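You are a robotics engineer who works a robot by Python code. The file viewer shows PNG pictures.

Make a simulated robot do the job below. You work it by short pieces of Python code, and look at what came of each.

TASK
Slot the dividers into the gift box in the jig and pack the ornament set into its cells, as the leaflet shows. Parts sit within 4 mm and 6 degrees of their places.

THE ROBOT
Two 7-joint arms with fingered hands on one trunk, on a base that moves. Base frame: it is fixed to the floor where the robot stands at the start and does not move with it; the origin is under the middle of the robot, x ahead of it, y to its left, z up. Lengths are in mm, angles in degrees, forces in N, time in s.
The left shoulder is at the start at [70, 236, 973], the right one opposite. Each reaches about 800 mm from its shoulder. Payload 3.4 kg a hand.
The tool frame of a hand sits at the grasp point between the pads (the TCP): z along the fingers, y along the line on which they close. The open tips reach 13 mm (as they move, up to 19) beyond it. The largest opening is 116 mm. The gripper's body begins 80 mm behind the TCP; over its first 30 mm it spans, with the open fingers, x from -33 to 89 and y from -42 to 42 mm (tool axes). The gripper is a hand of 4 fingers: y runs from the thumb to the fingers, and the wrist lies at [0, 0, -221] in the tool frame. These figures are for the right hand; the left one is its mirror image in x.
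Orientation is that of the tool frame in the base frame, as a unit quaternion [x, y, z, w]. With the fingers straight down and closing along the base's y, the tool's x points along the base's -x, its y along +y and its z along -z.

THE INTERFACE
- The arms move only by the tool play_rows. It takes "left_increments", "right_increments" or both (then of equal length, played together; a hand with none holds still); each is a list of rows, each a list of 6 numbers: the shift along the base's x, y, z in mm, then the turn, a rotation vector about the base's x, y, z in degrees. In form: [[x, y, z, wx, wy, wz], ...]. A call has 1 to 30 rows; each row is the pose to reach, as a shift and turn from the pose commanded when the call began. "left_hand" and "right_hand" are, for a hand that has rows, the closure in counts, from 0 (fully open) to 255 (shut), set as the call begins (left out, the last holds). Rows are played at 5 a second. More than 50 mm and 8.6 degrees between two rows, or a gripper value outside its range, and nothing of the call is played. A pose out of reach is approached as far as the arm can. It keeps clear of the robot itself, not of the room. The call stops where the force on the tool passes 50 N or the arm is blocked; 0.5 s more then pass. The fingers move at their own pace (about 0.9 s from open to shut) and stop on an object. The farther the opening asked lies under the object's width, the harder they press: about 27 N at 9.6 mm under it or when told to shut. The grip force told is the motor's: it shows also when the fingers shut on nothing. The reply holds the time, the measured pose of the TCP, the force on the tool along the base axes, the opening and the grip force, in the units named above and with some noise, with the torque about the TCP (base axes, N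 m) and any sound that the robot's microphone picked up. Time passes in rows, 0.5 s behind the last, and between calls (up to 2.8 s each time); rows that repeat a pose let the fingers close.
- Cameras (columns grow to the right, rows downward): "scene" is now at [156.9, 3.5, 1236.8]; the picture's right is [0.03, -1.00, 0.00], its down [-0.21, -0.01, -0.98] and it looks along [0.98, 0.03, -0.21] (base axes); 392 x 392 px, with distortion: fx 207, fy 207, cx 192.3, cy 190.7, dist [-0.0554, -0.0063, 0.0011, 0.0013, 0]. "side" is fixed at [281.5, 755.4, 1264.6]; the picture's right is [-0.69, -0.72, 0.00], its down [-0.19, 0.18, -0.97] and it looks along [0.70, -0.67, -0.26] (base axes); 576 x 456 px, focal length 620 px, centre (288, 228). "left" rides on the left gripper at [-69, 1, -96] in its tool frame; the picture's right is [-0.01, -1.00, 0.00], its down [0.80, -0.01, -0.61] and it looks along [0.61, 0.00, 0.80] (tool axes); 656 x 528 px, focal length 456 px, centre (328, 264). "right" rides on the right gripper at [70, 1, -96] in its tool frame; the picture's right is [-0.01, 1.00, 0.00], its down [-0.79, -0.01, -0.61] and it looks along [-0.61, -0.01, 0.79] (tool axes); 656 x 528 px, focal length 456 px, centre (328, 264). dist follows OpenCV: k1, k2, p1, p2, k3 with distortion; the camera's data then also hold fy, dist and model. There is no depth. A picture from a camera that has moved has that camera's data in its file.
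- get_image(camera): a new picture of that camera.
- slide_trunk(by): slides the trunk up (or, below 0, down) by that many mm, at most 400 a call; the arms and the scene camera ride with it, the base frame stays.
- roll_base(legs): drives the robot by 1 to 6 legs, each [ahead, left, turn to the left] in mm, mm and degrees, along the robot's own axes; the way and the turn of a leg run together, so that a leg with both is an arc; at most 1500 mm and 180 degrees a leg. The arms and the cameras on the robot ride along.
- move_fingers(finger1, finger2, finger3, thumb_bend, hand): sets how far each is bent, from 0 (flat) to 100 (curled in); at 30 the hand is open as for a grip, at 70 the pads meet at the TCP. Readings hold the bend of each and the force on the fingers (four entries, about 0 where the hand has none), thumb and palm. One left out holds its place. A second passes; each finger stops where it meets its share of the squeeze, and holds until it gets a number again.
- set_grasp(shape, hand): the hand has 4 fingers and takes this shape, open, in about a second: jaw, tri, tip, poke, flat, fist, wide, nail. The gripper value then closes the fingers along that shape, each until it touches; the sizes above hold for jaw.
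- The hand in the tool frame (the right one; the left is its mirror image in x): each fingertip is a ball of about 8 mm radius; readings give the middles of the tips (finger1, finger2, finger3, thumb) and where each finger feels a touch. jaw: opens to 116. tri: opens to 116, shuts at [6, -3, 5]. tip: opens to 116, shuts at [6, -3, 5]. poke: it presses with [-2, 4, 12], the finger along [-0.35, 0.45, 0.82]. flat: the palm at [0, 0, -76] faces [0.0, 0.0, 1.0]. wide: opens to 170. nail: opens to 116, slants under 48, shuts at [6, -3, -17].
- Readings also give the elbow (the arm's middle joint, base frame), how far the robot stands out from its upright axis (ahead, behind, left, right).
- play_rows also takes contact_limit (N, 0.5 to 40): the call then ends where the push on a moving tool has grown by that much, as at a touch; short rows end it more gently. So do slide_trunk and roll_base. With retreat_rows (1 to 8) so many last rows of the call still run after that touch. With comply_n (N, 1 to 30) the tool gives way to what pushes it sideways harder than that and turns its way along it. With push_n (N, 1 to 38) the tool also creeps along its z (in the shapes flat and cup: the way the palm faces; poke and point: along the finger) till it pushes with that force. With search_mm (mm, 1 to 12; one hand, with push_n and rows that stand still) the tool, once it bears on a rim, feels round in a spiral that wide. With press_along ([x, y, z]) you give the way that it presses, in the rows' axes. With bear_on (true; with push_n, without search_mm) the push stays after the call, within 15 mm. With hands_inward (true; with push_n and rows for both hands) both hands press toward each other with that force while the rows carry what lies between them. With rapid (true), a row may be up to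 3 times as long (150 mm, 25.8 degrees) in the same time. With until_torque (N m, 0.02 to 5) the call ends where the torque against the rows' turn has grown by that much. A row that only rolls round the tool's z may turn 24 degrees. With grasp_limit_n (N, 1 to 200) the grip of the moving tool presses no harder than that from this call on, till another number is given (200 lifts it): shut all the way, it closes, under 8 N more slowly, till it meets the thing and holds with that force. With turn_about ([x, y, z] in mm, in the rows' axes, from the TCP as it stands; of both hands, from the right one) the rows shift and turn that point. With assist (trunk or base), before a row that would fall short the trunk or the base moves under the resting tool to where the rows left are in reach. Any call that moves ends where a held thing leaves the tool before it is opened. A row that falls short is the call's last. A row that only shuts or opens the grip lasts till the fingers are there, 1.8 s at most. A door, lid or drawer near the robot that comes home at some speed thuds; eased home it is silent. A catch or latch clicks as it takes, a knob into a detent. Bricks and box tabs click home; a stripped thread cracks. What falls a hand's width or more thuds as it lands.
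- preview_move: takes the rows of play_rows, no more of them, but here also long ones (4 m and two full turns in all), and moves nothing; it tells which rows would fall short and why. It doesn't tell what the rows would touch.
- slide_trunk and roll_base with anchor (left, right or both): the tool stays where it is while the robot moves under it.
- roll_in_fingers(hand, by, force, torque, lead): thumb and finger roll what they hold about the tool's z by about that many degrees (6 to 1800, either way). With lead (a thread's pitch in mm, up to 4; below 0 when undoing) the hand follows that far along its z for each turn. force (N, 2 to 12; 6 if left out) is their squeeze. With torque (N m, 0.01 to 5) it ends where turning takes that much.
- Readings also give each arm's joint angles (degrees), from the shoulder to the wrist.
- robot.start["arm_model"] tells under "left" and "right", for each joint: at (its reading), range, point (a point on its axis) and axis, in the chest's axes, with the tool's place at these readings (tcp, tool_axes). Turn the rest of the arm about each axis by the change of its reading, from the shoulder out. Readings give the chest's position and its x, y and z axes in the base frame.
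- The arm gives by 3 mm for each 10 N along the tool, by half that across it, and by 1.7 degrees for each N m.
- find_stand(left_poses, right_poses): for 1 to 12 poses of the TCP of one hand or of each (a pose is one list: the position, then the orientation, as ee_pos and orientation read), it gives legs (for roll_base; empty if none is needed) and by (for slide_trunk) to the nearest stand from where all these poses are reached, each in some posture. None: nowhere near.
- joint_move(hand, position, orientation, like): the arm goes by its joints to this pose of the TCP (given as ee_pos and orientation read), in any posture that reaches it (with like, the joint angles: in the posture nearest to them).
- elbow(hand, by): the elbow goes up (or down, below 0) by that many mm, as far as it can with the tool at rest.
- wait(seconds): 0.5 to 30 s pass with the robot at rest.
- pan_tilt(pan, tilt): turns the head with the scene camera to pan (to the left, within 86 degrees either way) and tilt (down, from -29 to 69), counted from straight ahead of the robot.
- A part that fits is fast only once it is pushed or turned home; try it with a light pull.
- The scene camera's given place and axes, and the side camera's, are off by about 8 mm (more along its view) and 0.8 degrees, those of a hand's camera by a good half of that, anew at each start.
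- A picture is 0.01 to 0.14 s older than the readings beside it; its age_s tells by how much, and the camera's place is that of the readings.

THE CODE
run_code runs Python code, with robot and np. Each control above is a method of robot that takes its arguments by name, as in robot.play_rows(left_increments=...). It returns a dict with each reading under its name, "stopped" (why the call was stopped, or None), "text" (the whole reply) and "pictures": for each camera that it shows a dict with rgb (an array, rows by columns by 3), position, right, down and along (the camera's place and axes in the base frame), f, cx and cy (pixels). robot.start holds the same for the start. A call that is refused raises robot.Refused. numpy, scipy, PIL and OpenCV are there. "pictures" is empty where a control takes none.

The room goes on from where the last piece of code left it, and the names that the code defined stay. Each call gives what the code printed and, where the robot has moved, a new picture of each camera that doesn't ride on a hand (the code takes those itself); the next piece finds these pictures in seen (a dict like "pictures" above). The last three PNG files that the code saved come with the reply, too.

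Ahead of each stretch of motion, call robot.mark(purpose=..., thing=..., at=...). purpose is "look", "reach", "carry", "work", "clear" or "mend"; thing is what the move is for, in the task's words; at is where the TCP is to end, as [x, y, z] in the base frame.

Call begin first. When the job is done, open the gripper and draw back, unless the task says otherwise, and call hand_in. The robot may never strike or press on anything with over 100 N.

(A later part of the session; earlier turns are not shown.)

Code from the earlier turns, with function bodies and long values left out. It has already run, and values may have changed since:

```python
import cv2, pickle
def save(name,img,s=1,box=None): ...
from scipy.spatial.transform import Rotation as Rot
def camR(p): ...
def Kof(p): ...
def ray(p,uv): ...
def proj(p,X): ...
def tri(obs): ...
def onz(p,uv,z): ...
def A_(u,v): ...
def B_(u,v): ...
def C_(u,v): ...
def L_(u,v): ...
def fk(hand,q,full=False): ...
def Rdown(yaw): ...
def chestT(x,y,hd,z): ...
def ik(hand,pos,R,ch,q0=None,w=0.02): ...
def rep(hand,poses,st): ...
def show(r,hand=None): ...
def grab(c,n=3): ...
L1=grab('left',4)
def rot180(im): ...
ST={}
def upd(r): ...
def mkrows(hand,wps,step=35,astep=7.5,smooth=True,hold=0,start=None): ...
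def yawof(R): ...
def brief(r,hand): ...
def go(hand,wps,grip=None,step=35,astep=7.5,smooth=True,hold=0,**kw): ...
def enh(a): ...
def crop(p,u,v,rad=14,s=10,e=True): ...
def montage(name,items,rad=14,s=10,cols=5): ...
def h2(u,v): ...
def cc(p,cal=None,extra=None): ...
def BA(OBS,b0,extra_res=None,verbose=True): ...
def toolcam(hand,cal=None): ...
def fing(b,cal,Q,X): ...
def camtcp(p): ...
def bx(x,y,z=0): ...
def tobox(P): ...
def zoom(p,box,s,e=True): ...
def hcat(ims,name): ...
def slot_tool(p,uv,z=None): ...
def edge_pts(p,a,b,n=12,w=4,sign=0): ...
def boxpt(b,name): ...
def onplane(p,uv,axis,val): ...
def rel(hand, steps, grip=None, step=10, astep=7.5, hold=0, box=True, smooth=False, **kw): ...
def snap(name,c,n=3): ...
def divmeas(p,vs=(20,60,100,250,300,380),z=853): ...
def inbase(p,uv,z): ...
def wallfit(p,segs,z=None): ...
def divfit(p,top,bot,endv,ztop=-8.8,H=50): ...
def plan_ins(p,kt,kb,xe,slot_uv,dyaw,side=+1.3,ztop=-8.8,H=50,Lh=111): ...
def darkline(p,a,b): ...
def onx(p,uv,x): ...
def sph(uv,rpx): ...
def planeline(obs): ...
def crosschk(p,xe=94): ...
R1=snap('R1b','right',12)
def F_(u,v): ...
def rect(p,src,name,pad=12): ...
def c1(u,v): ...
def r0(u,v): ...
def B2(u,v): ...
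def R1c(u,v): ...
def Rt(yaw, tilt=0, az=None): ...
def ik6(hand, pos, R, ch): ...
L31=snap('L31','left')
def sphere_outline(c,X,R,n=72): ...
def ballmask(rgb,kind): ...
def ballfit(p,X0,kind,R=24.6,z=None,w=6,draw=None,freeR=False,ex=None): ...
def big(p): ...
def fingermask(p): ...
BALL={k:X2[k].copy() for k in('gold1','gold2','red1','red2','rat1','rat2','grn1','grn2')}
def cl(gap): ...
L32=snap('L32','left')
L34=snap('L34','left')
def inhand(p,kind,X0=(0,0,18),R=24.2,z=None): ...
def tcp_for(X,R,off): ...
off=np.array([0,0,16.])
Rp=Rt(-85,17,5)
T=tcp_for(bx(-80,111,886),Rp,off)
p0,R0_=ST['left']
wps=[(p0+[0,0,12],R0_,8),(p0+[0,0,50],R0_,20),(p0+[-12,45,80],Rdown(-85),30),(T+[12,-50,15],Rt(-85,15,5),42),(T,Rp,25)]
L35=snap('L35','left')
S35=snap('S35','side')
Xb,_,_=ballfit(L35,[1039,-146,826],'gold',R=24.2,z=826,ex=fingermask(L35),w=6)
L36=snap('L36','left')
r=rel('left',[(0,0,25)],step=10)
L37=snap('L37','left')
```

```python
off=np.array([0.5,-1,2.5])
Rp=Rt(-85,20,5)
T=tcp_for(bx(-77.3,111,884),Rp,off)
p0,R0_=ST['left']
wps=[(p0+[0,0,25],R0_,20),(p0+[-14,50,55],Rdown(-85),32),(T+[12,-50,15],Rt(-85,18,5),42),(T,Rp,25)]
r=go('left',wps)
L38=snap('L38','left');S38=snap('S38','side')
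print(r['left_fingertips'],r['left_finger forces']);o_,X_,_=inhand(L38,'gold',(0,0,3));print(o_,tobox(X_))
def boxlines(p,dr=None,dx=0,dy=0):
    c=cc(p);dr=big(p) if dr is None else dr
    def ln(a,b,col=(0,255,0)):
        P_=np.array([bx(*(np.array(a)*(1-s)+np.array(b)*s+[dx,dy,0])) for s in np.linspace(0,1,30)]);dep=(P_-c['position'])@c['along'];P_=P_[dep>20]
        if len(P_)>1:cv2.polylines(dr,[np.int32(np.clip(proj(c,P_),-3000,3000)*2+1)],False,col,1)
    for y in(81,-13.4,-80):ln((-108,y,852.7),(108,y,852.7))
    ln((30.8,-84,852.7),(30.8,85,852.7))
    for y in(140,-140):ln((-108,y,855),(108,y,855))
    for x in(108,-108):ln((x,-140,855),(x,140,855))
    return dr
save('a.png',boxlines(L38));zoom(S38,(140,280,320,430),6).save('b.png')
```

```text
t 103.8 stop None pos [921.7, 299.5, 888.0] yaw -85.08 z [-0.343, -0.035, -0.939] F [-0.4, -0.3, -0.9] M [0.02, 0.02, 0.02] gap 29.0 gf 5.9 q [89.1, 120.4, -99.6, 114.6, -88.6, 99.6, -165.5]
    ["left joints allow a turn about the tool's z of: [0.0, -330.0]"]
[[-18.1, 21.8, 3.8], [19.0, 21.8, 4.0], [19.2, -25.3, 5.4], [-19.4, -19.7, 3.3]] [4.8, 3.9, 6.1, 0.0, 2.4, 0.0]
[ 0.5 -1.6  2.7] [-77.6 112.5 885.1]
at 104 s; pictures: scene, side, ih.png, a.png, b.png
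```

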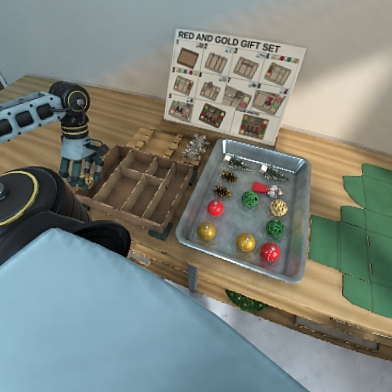

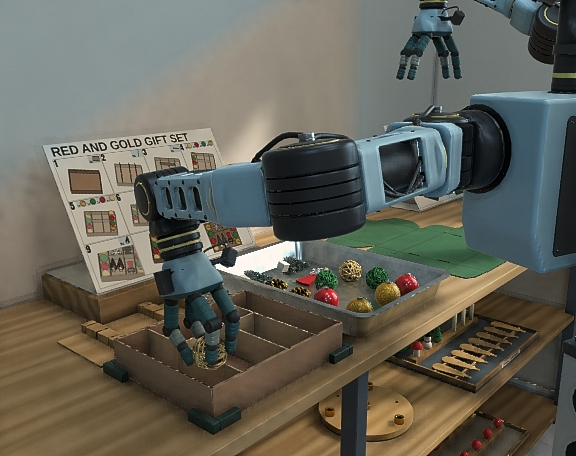

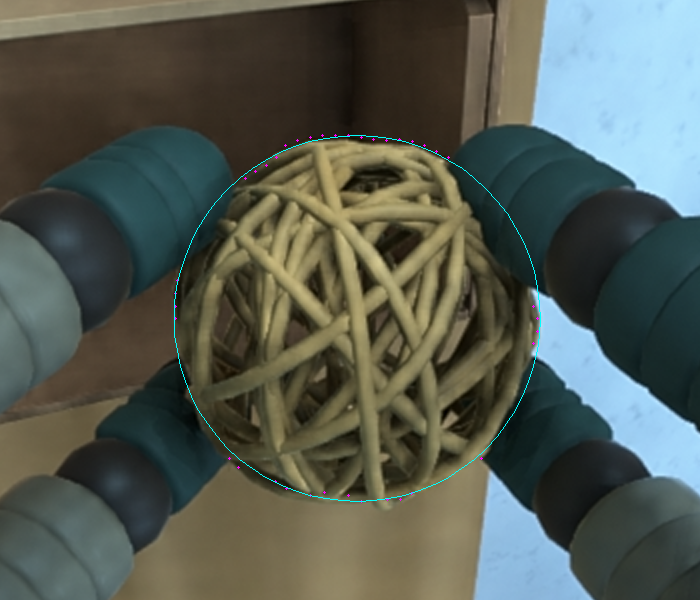

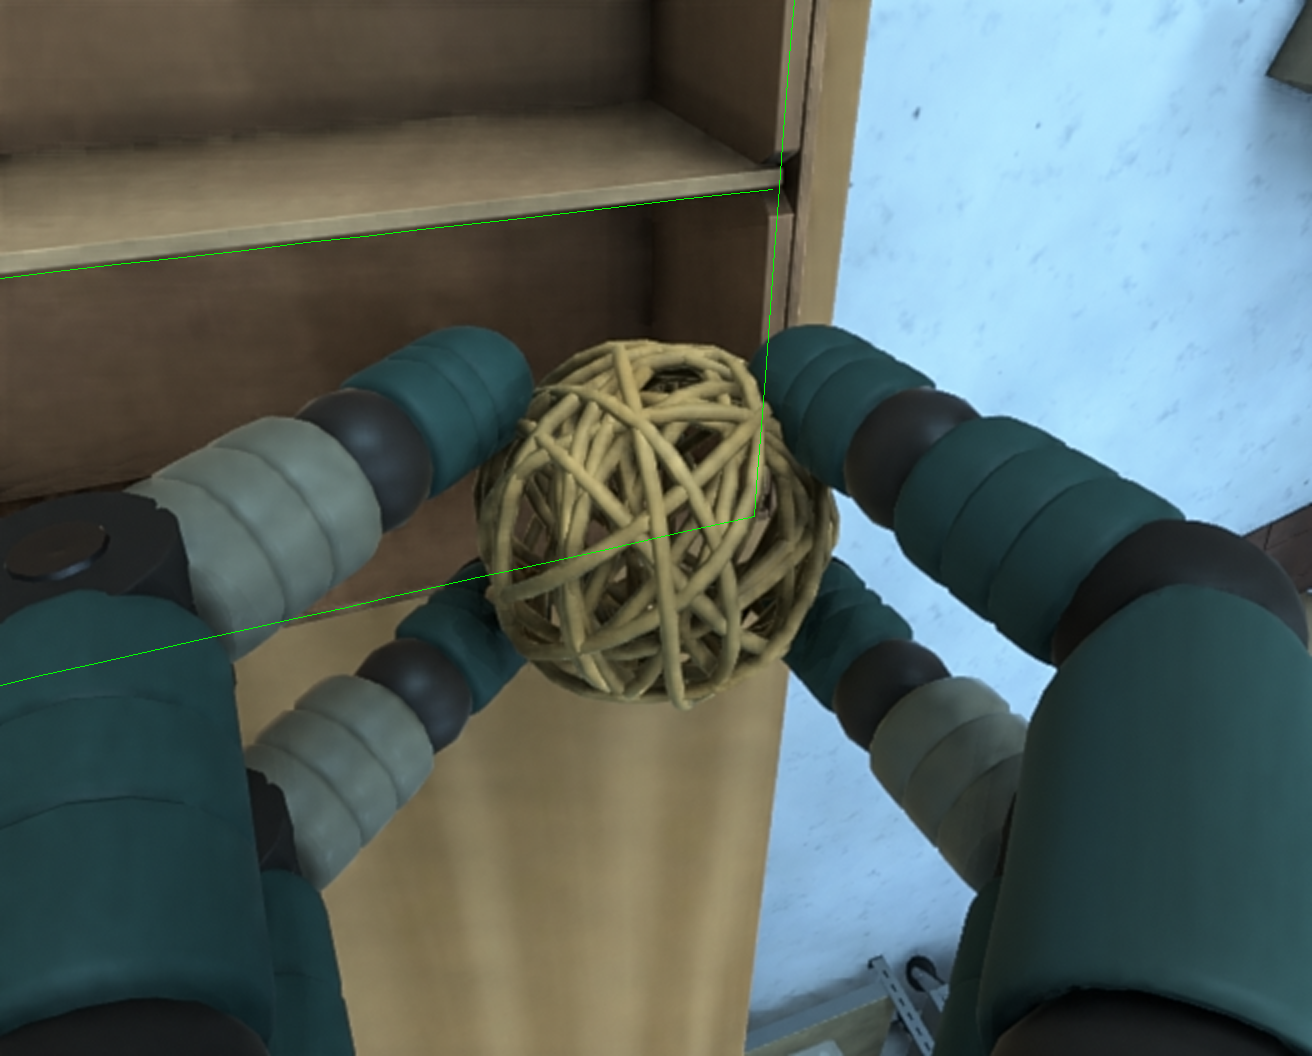

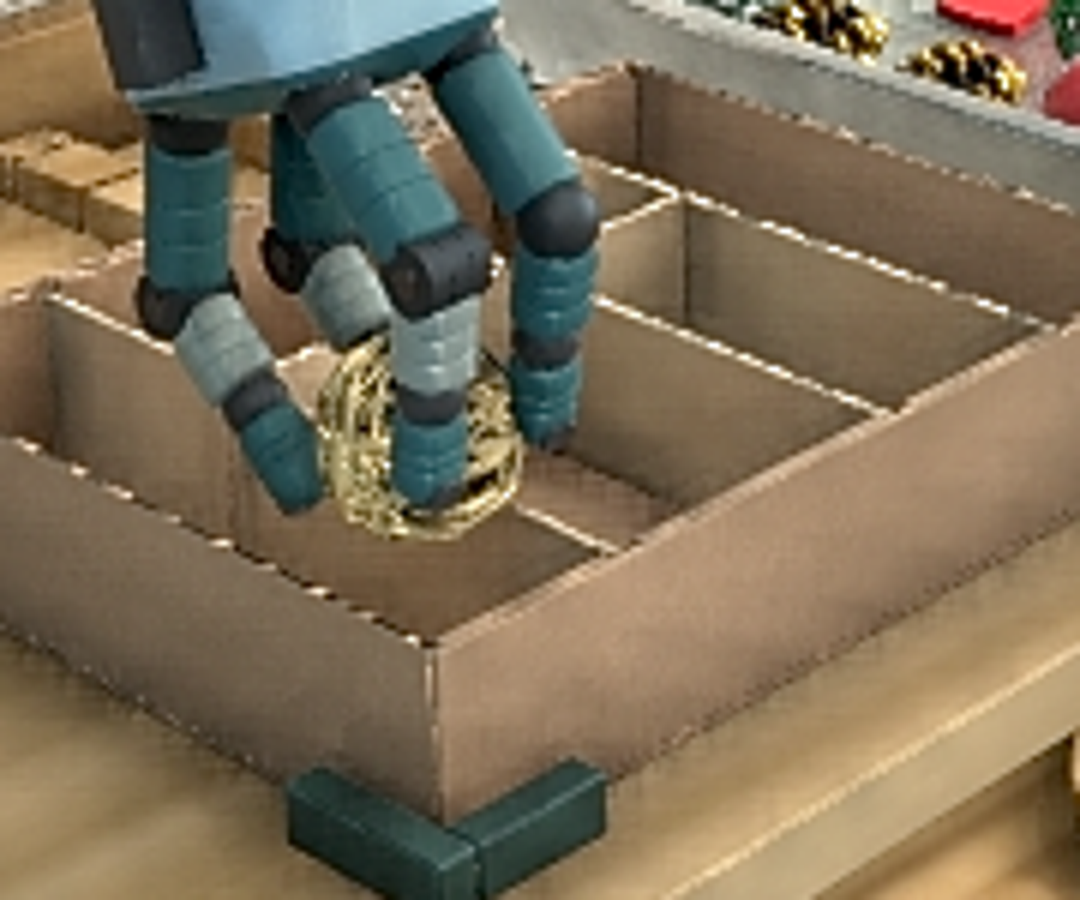

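```python
off=np.array([0,-1.6,2.7])
Rp=Rt(-85,24,5)
r=go('left',[(tcp_for(bx(-75.8,110.4,868),Rp,off),Rp,6),(tcp_for(bx(-75.8,110.4,839),Rp,off),Rp,5)],smooth=False,astep=2,contact_limit=2.5)
L39=snap('L39','left');S39=snap('S39','side')
print(r['left_fingertips'],r['left_finger forces']);o_,X_,_=inhand(L39,'gold',(0,0,3));print(o_,tobox(X_))
save('a.png',boxlines(L39));zoom(S39,(140,280,320,430),6).save('b.png')
```

```text
t 106.5 stop None pos [923.1, 295.2, 842.2] yaw -85.14 z [-0.402, -0.032, -0.915] F [-0.3, 0.6, -0.6] M [0.01, 0.01, -0.01] gap 29.0 gf 5.7 q [85.5, 114.1, -106.4, 109.9, -89.0, 93.0, -164.4]
    ["left joints allow a turn about the tool's z of: [0.0, -330.0]"]
[[-18.1, 21.8, 3.8], [19.0, 21.8, 4.0], [18.7, -24.0, 5.4], [-19.4, -19.7, 3.3]] [4.8, 4.0, 6.6, 0.1, 2.6, 0.0]
[ 3.3 -1.5  3.5] [-77.5 111.  839.1]
at 107 s; pictures: scene, side, ih.png, a.png, b.png
```

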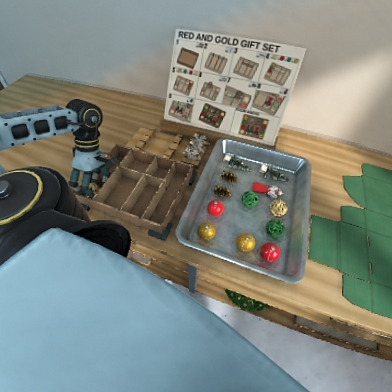

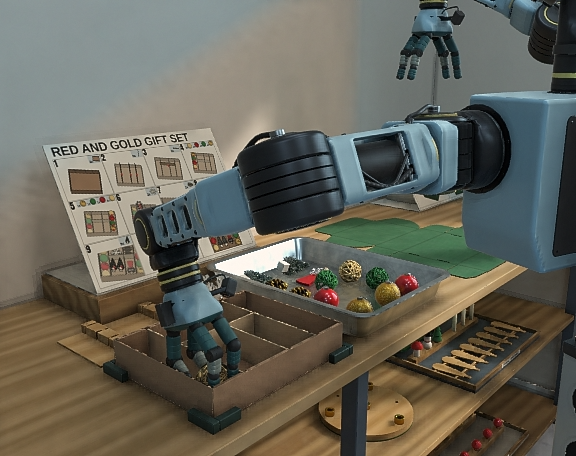

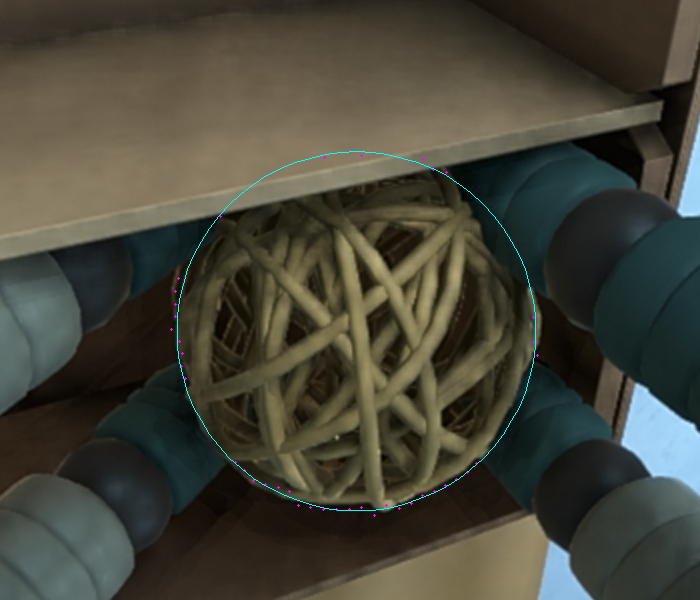

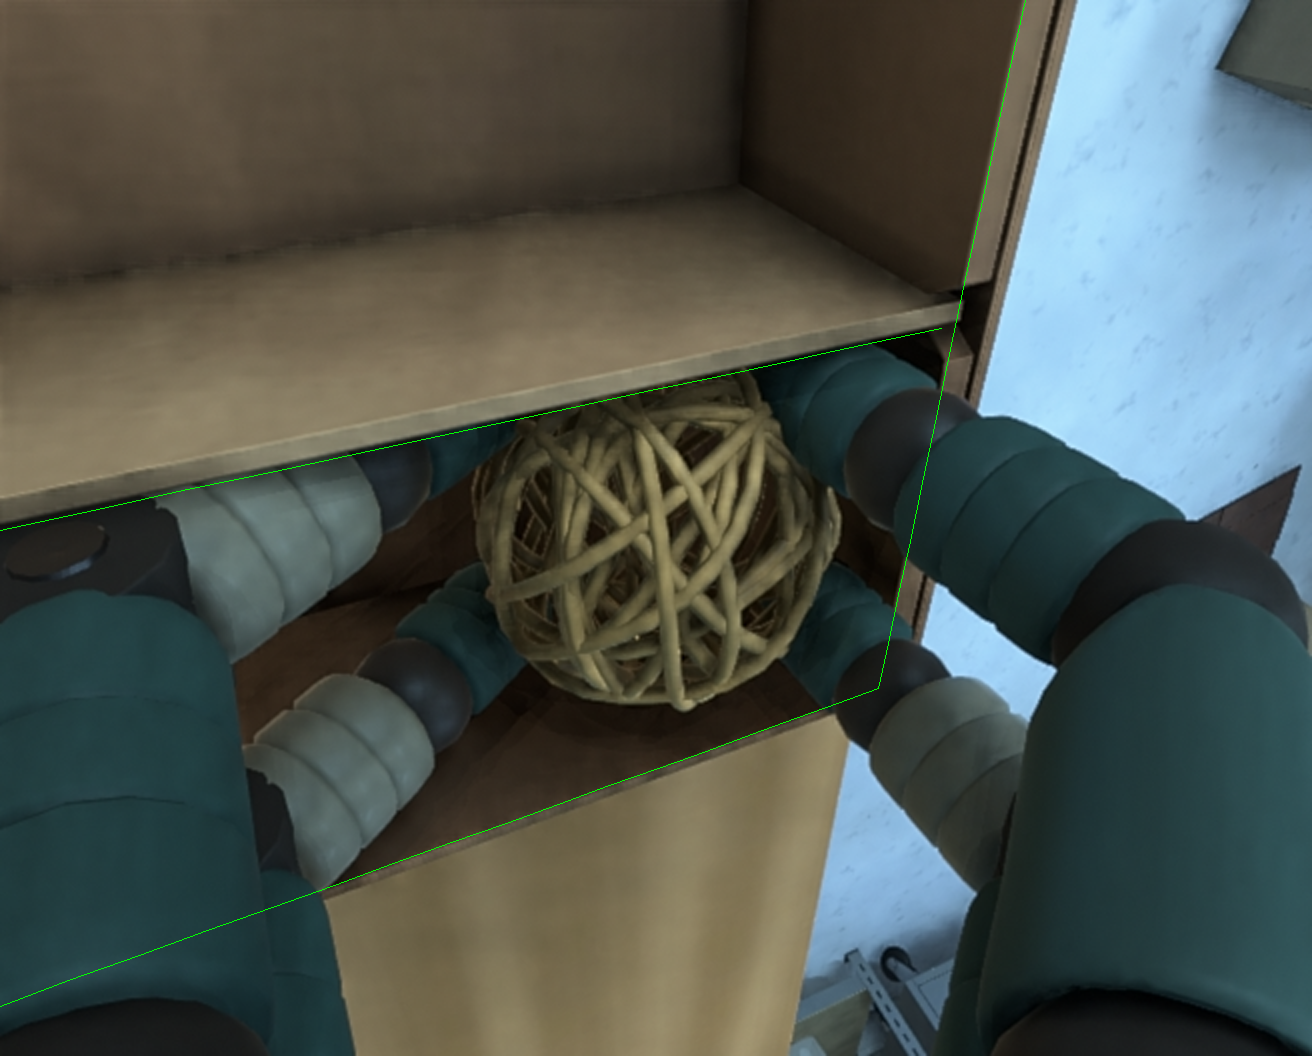

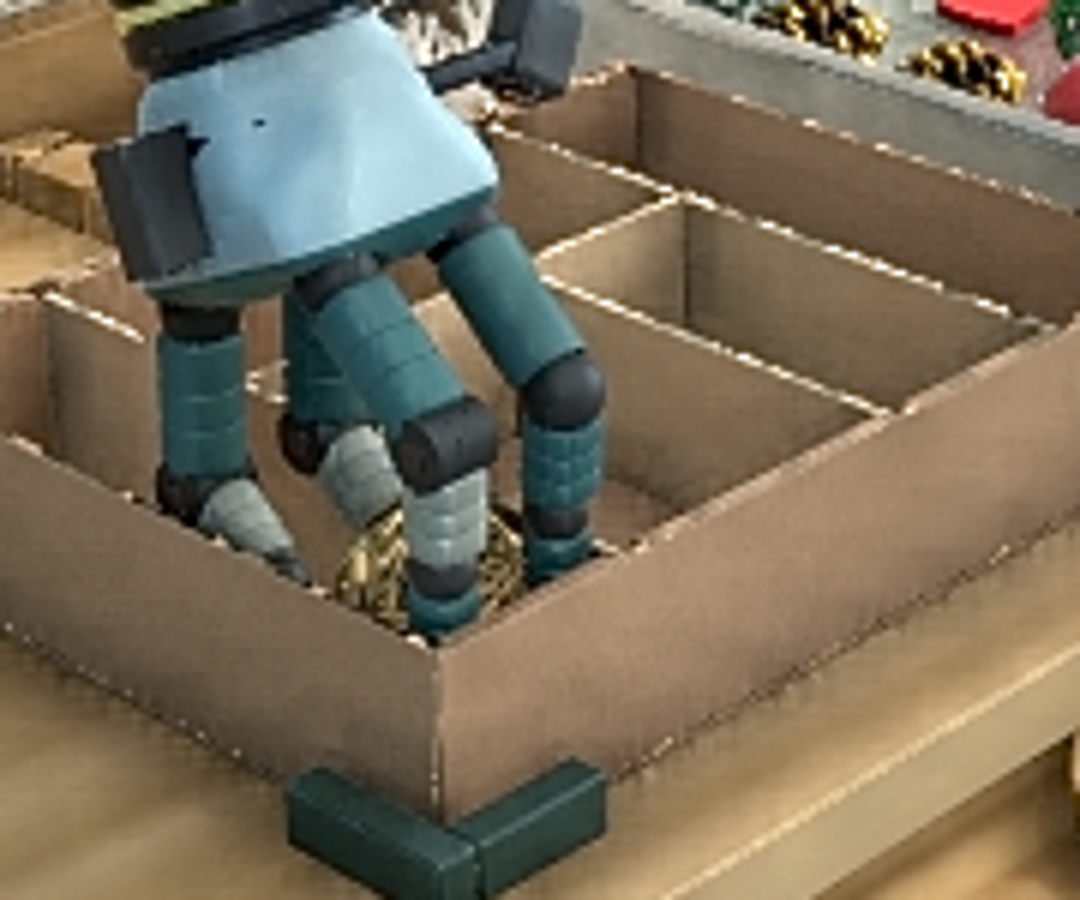

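```python
robot.mark(purpose='clear',thing='straw ball',at=list(ST['left'][0]+[0,0,60]))
print(r['left_bend'])
r=upd(robot.move_fingers(finger1=56,finger2=56,hand='left'));brief(r,'left');print(r['left_fingertips'],r['left_finger forces'],r['left_bend'])
L40=snap('L40','left');S40=snap('S40','side')
save('a.png',boxlines(L40));zoom(S40,(140,280,320,430),6).save('b.png')
```

```text
[61.0, 61.0, 59.0, 61.0]
t 107.9 stop None pos [923.0, 295.2, 842.2] yaw -85.14 z [-0.402, -0.032, -0.915] F [-0.3, 0.0, -0.3] M [0.0, 0.01, -0.03] gap 33.4 gf 0.1 q [85.5, 114.1, -106.4, 109.9, -89.0, 93.0, -164.4]
[[-19.1, 27.2, 4.1], [18.8, 28.1, 4.2], [18.7, -24.0, 5.4], [-19.1, -21.1, 4.4]] [0.1, 0.1, 0.1, 0.0, 0.1, 0.0] [57.0, 57.0, 59.0, 61.0]
at 108 s; pictures: scene, side, a.png, b.png
```

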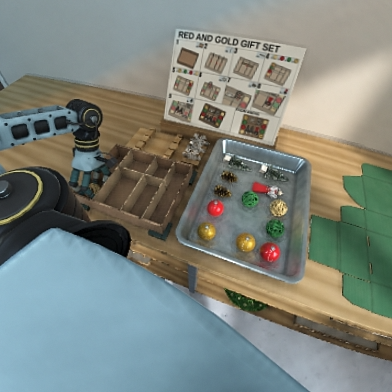

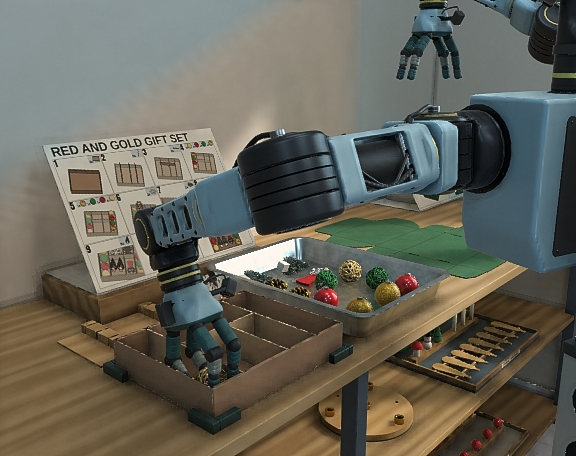

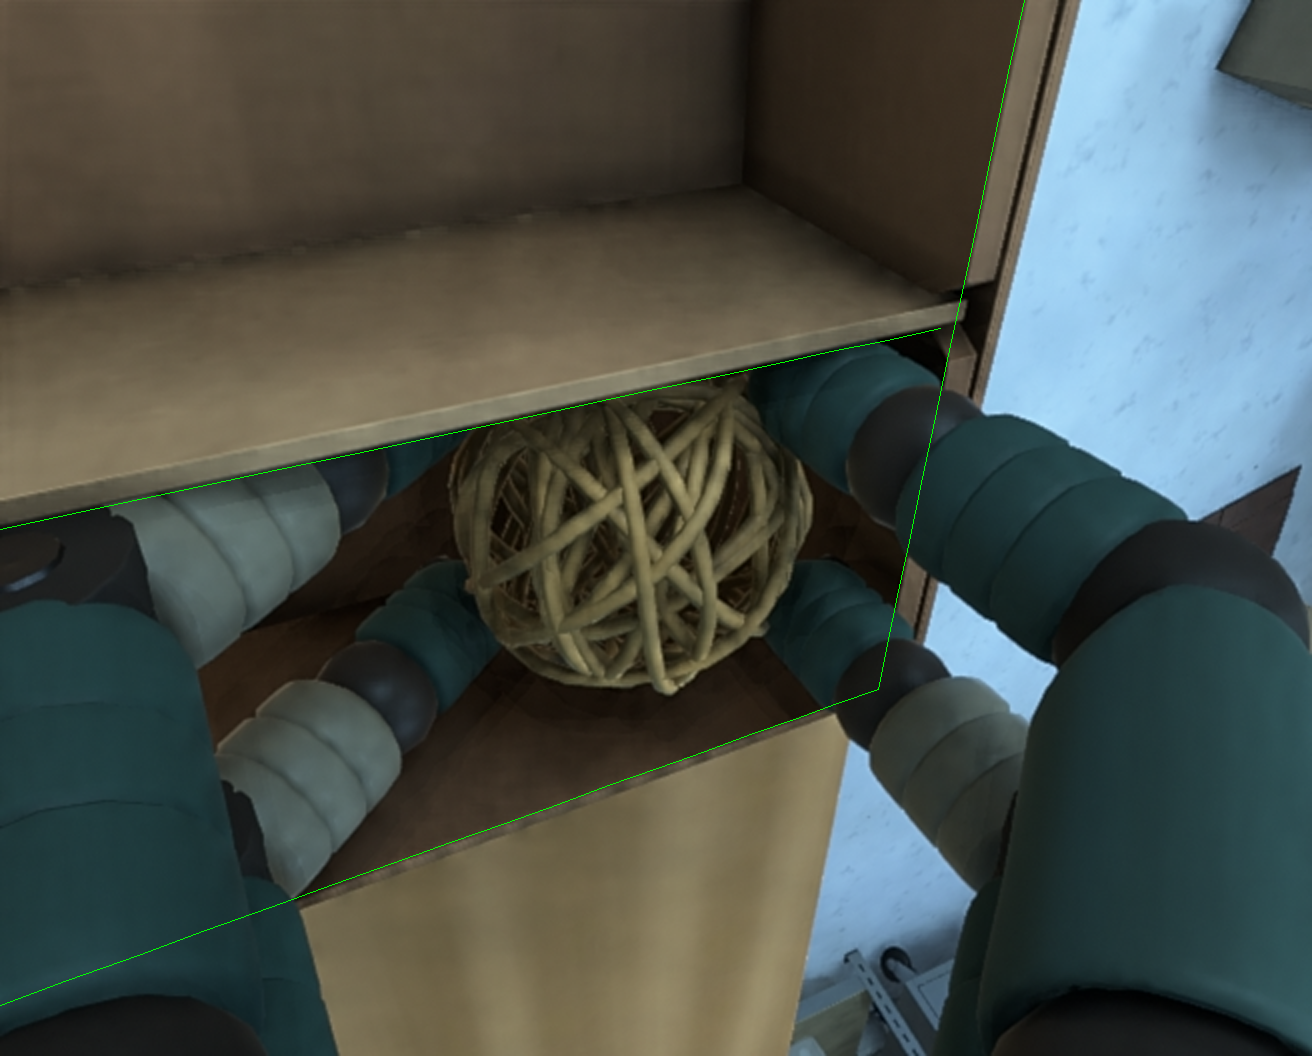

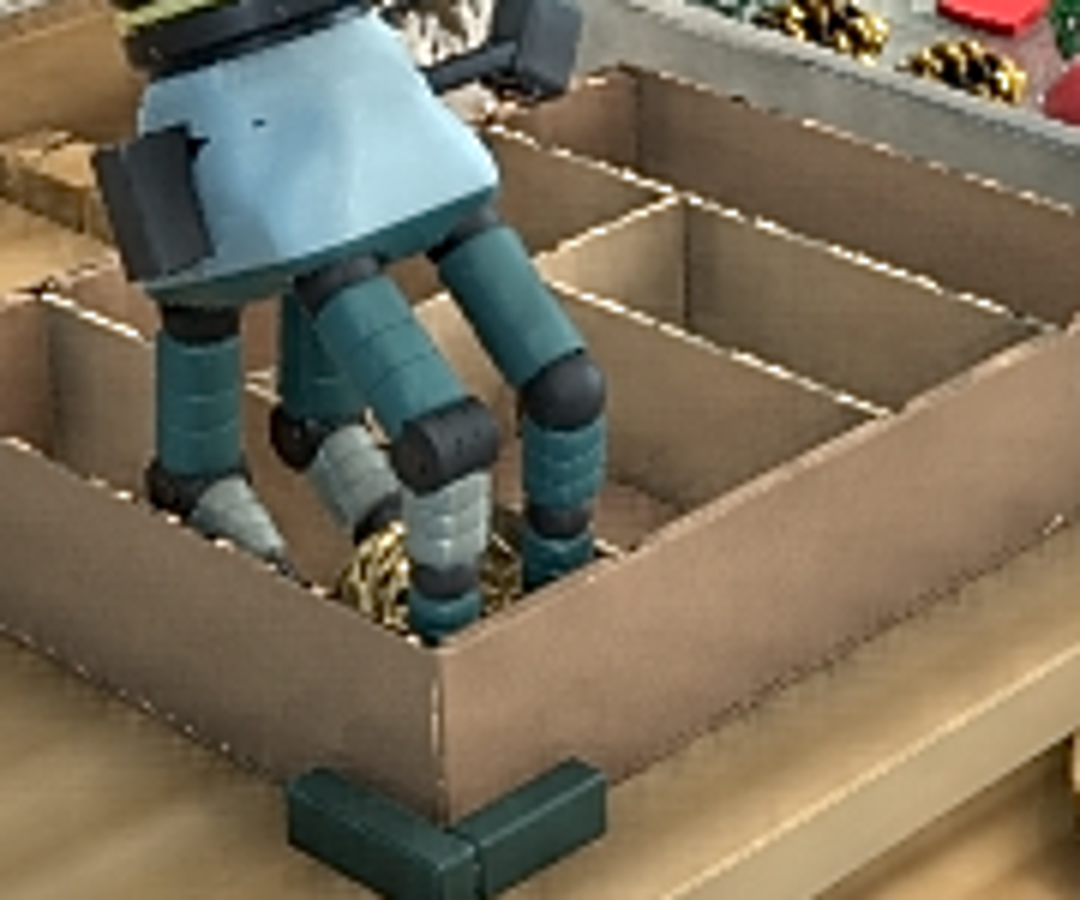

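```python
r=upd(robot.move_fingers(finger1=53.5,finger2=53.5,hand='left'));brief(r,'left');print(r['left_fingertips'],r['left_finger forces'],r['left_bend'])
L41=snap('L41','left');S41=snap('S41','side')
save('a.png',boxlines(L41))
```

```text
t 108.8 stop None pos [923.0, 295.2, 842.3] yaw -85.14 z [-0.402, -0.032, -0.915] F [0.8, -0.2, 0.6] M [-0.01, -0.01, -0.03] gap 37.6 gf 0.1 q [85.5, 114.1, -106.4, 109.9, -89.0, 93.0, -164.4]
[[-19.7, 32.2, 4.1], [19.1, 32.2, 4.0], [18.7, -24.0, 5.4], [-19.1, -21.1, 4.4]] [0.0, 0.0, 0.0, 0.0, 0.0, 0.1] [54.0, 54.0, 59.0, 61.0]
at 109 s; pictures: scene, side, a.png
```

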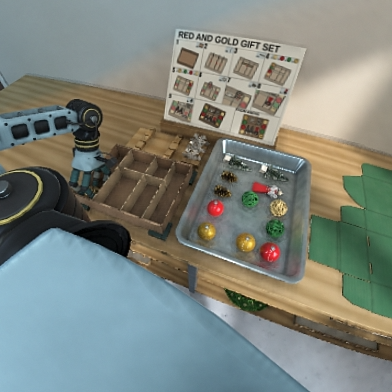

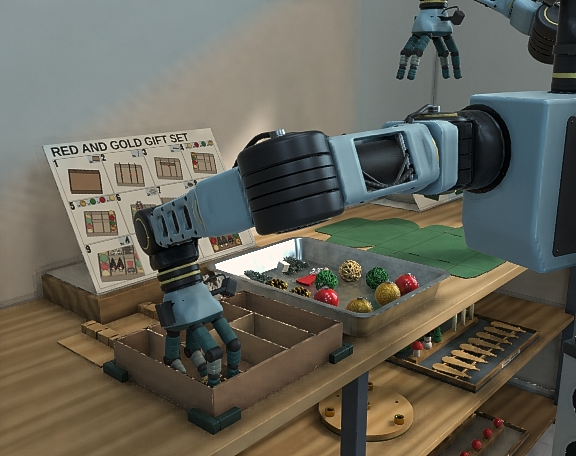

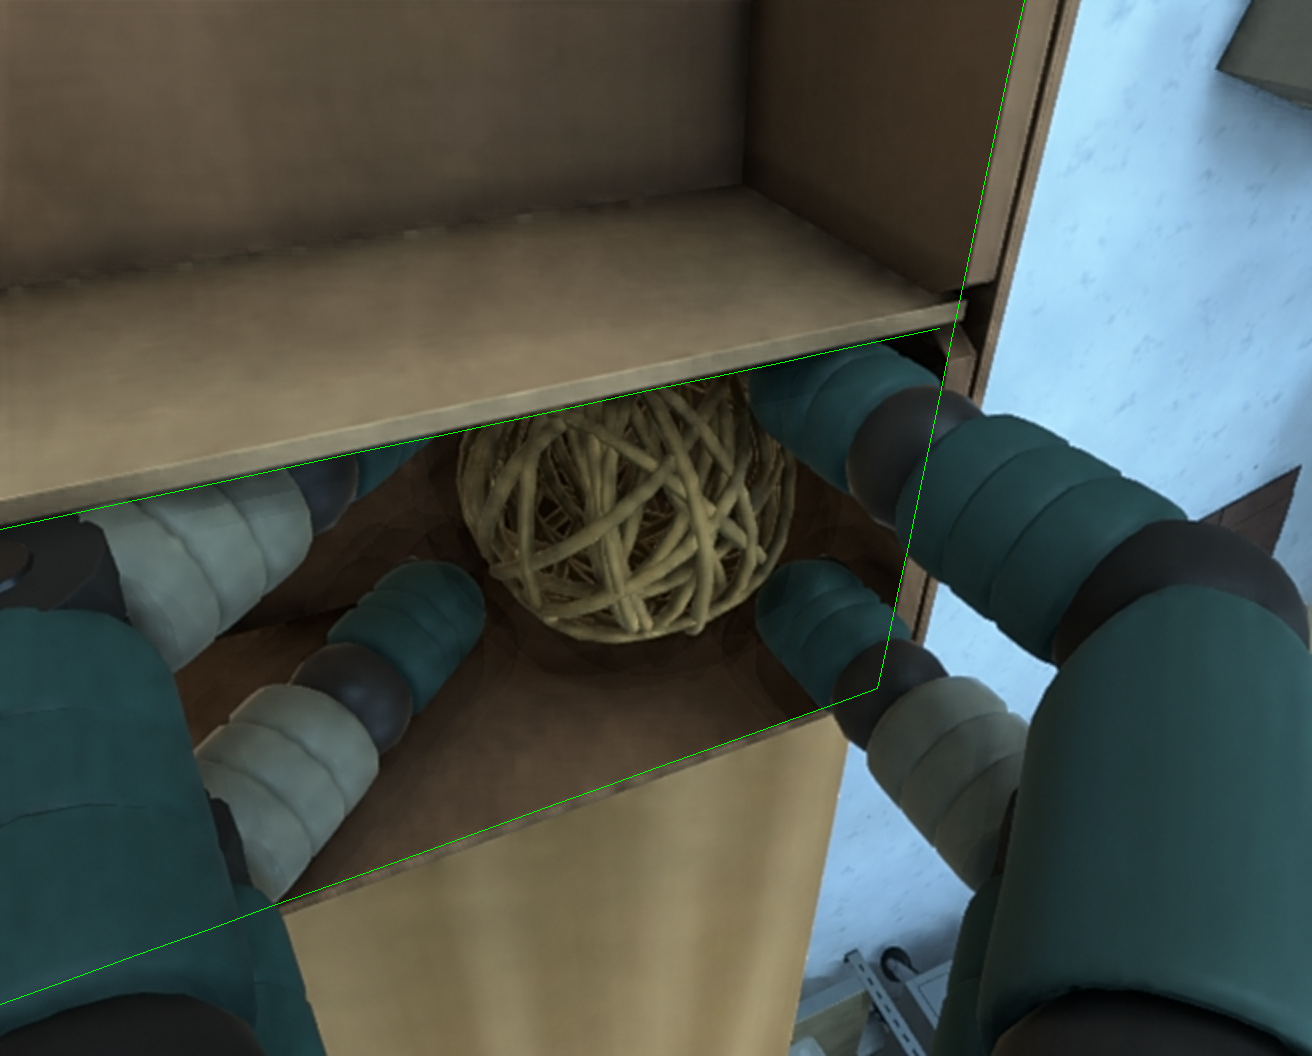

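```python
def conefit(p,uvs,R=None,z=None):
    c=cc(p);D=np.array([ray(c,q)[1] for q in uvs]);n=np.linalg.lstsq(D,np.ones(len(D)),rcond=None)[0];ca=1/np.linalg.norm(n);d=n*ca;sa=np.sqrt(1-ca*ca);o=np.array(c['position'])
    if z is not None: t=(z-o[2])/d[2];return o+d*t,t*sa
    return o+d*R/sa,R
uv=[h2(*q) for q in((457,480),(468,535),(497,585),(545,625),(620,643),(690,632),(750,592),(785,535),(796,470))]
X_,R_=conefit(L41,uv,R=24.0);print(tobox(X_));X_,R_=conefit(L41,uv,z=827.5);print(tobox(X_),R_)
c=cc(L41);print('liner',tobox(onz(c,h2(962,288),855)),'div',tobox(onz(c,h2(500,412),852.7)),'wall',tobox(onz(c,h2(600,795),855)))
# loops
c=cc(L35)
def onsphere(c,uv,X,R):
    o,d=ray(c,uv);b=d@(X-o);disc=b*b-((X-o)@(X-o)-R*R);t=b-np.sqrt(max(disc,0));return o+d*t
for nm,p,cap,tip in(('gold2',L35,(1183,390),(1293,302)),('red1',L31,(622,472),(543,459))):
    c=cc(p);Xc=BALL[nm].copy();Xc[2]=828.8
    print(nm,onsphere(c,h2(*cap),Xc,29)-Xc,onsphere(c,h2(*tip),Xc,25.5)-Xc)
hcat([zoom(L31,(260,155,370,265),7),zoom(L1,(555,5,630,75),10)],'a.png')
```

```text
[-77.6 108.3 828.9]
[-78.1 109.3 827.5] 24.32562384544929
liner [-108.    75.2  855. ] div [-54.9  79.9 852.7] wall [-62.  141.5 855. ]
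gold2 [ 0.1  0.5 29. ] [-17.3  -8.   16.9]
red1 [ 0.8 -0.8 29. ] [22.5  9.8  8.7]
at 109 s; pictures: a.png
```

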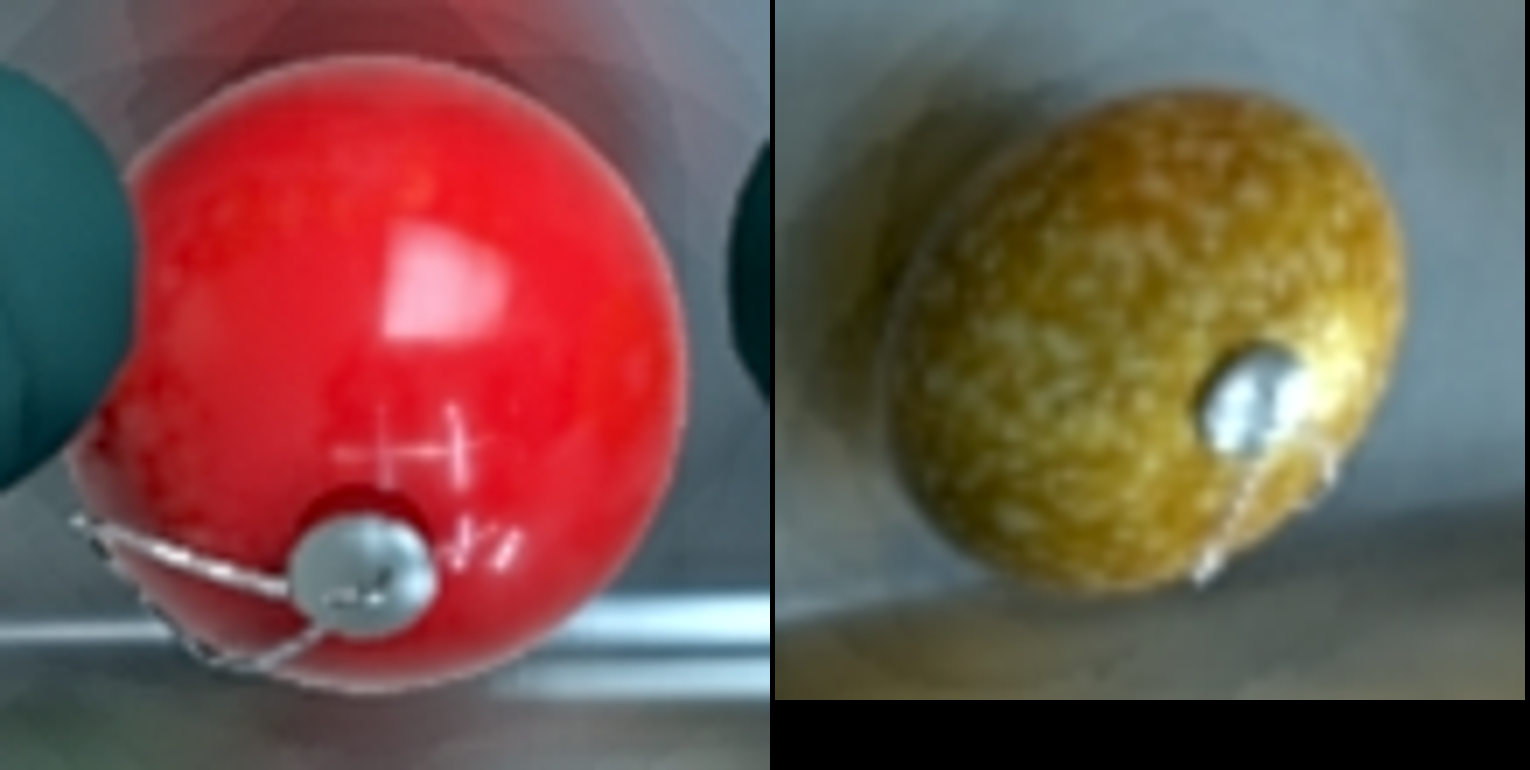

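```python
c=cc(L31);Xc=BALL['red1'].copy();Xc[2]=828.8
az=[]
for q in((190,562),(110,530),(265,665),(170,625)):
    v=onsphere(c,(260+q[0]/7-.43,155+q[1]/7-.43),Xc,25.3)-Xc;az.append(np.degrees(np.arctan2(v[1],v[0])))
print('red1 loop',az)
robot.mark(purpose='work',thing='straw ball',at=list(ST['left'][0]))
r=upd(robot.move_fingers(finger1=59.5,finger2=59.5,hand='left'));print(r['left_fingertips'],r['left_finger forces'],r['left_bend'])
robot.mark(purpose='clear',thing='straw ball',at=list(ST['left'][0]+[8,0,40]))
r=rel('left',[(2.5,1,5),(5,1,18),(12,1,42)],step=12)
L42=snap('L42','left');save('a.png',boxlines(L42))
```

```text
red1 loop [np.float64(19.637114487288674), np.float64(18.605328509360746), np.float64(63.84599586709164), np.float64(47.059385788856254)]
[[-18.5, 25.4, 3.5], [19.5, 25.0, 3.6], [18.7, -24.0, 5.4], [-19.1, -21.1, 4.4]] [0.1, 0.0, 0.0, 0.1, 0.0, 0.0] [58.0, 59.0, 59.0, 61.0]
t 111.6 stop None pos [935.5, 297.3, 883.9] yaw -85.14 z [-0.402, -0.032, -0.915] F [0.5, 0.5, -0.3] M [0.02, -0.03, 0.03] gap 29.7 gf 0.1 q [88.2, 114.4, -100.2, 109.8, -87.1, 101.4, -164.3]
    ["left joints allow a turn about the tool's z of: [0.0, -330.0]"]
   box [-61.7 109.2 883.9]
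at 112 s; pictures: scene, side, a.png
```

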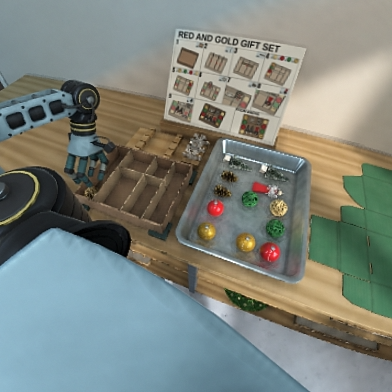

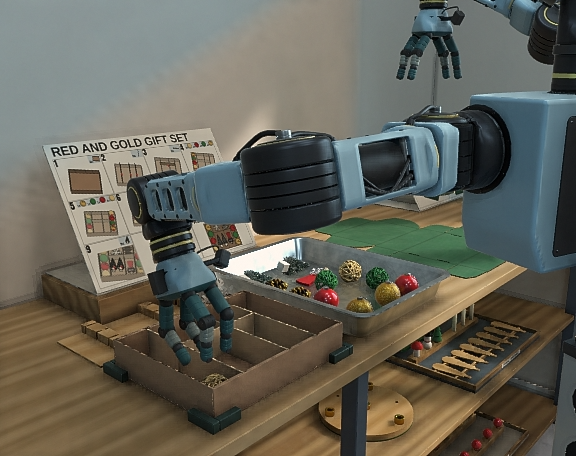

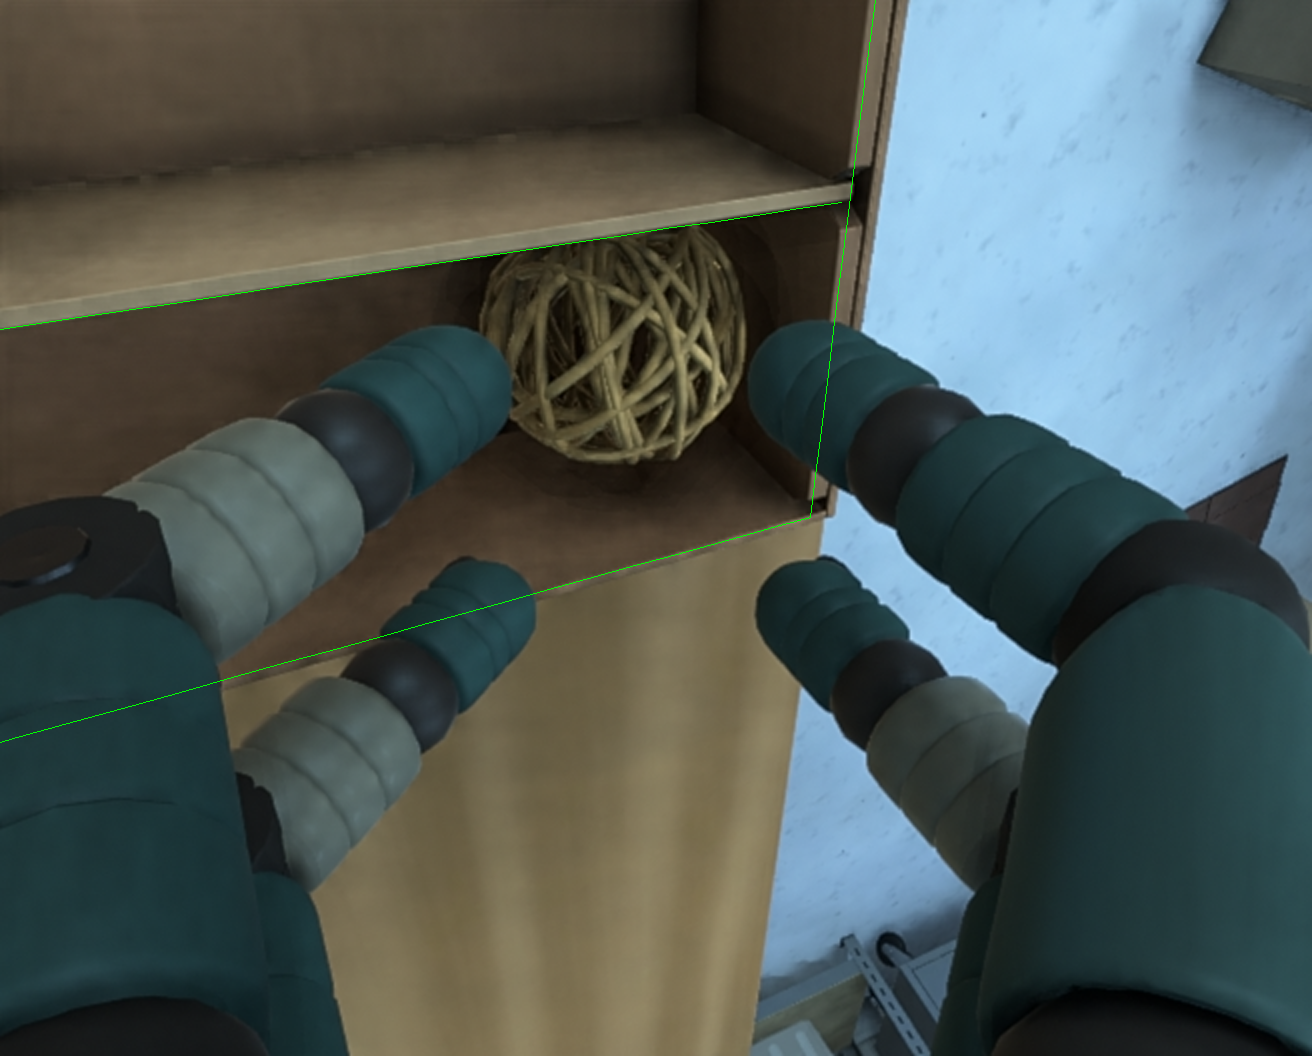

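```python
uv=[h2(*q) for q in((481,315),(490,272),(518,420),(560,455),(620,464),(690,443),(730,400),(746,335),(738,275),(712,235))]
X_,R_=conefit(L42,uv,z=827.5);print('ball',tobox(X_),R_,'liner',tobox(onz(cc(L42),h2(850,167),855)))
# tray: left wall from L31 and L35 (lines along box x)
def planeline2(obs,ax):
    A=[];b=[]
    for p,uv in obs:
        o,d=ray(cc(p),uv);ob=tobox(o);db=tobox(o+d)-ob;n=np.array([db[2],-db[ax]]);n/=np.linalg.norm(n);A.append(n);b.append(n@ob[[ax,2]])
    return np.linalg.lstsq(np.array(A),np.array(b),rcond=None)[0]
print('left rim outer',planeline2([(L31,h2(640,673)),(L35,h2(640,1022))],1),'left rim inner',planeline2([(L31,h2(640,645)),(L35,h2(640,995))],1),'floor edge',planeline2([(L31,h2(760,487)),(L35,h2(800,778)),(L32,h2(800,832))],1))
for z in(850,855):
    print(z,'rim L31',tobox(onz(cc(L31),h2(640,645),z)),tobox(onz(cc(L31),h2(640,673),z)),'near rim',tobox(onz(cc(L31),h2(1230,240),z)),tobox(onz(cc(L31),h2(1275,240),z)))
print('floor',tobox(onz(cc(L31),h2(760,487),805)),tobox(onz(cc(L31),h2(1032,200),805)))
c=cc(R1)
print('far floor',tobox(onz(c,h2(740,283),805)),'far rim',tobox(onz(c,h2(760,345),853)),'right floor',tobox(onz(c,h2(480,150),805)),'right rim',tobox(onz(c,h2(410,150),853)),'left floor',tobox(onz(c,h2(962,150),805)),'left rim',tobox(onz(c,h2(1025,150),853)))
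for k in BALL:print(k,tobox(BALL[k]))
```

```text
ball [-79.6 108.1 827.5] 24.279945040147723 liner [-107.3   75.1  855. ]
left rim outer [-181.5  856.4] left rim inner [-191.2  854.6] floor edge [-214.2  807.6]
850 rim L31 [   4.5 -186.7  850. ] [   4.9 -174.8  850. ] near rim [-128.6 -306.6  850. ] [-138.4 -306.4  850. ]
855 rim L31 [   4.3 -191.6  855. ] [   4.6 -180.   855. ] near rim [-125.5 -308.4  855. ] [-135.1 -308.2  855. ]
floor [ -34.3 -212.5  805. ] [-101.2 -302.   805. ]
far floor [ 254.8 -336.6  805. ] far rim [ 274.  -330.9  853. ] right floor [ 151.7 -469.7  805. ] right rim [ 134.5 -493.7  853. ] left floor [ 200.1 -205.   805. ] left rim [ 190.7 -186.3  853. ]
gold1 [ -71.3 -252.1  830. ]
gold2 [ -64.4 -357.7  828.6]
red1 [   6.  -253.   828.6]
red2 [ -69.9 -420.9  830.3]
rat1 [   4.2 -340.8  828.6]
rat2 [  72.8 -425.1  829. ]
grn1 [  73.8 -339.7  828.6]
grn2 [   3.8 -425.4  827.4]
at 112 s; pictures: none, as the robot has not moved
```

```python
def ballgrip(yaw_place,tilt,az,rot):
    Rp=Rt(yaw_place,tilt,az);return Rdown(0)*Rdown(0).inv()*Rot.from_euler('z',-rot,degrees=True)*Rp,Rp
OFF=np.array([0,0,5.0])
Rg,Rp=ballgrip(-85,8,5,-123)
B=BALL['red1'].copy();B[2]=828.3
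G=tcp_for(B,Rg,OFF);zt=Rg.as_matrix()[:,2]
robot.mark(purpose='reach',thing='red bauble',at=list(G))
p0,R0_=ST['left']
H=G+[0,0,50]
wps=[(p0+[15,-25,22],Rt(-78,18,5),30),(H+[-10,50,30],Rot.from_euler('z',-14,degrees=True)*Rg,42),(H,Rg,28)]
r=go('left',wps,grip=cl(43),astep=8)
L43=snap('L43','left');save('a.png',L43['rgb'],2)
dr=big(L43);print(ballfit(L43,B,'red',z=828.3,freeR=True,draw=dr,ex=fingermask(L43)));save('a.png',dr)
```

```text
t 116.0 stop None pos [1033.8, -57.2, 881.4] yaw 37.90 z [0.082, -0.115, -0.99] F [0.3, 0.2, -0.7] M [-0.02, -0.03, 0.0] gap 43.8 gf 0.0 q [87.2, 68.1, -97.9, 131.4, -101.3, 75.5, 27.7]
    ["left joints allow a turn about the tool's z of: [200.0, -140.0]"]
(array([1033.7,  -58.4,  828.3]), np.float64(23.58266988449455), np.float64(0.31943974779921014))
at 116 s; pictures: scene, side, a.png
```

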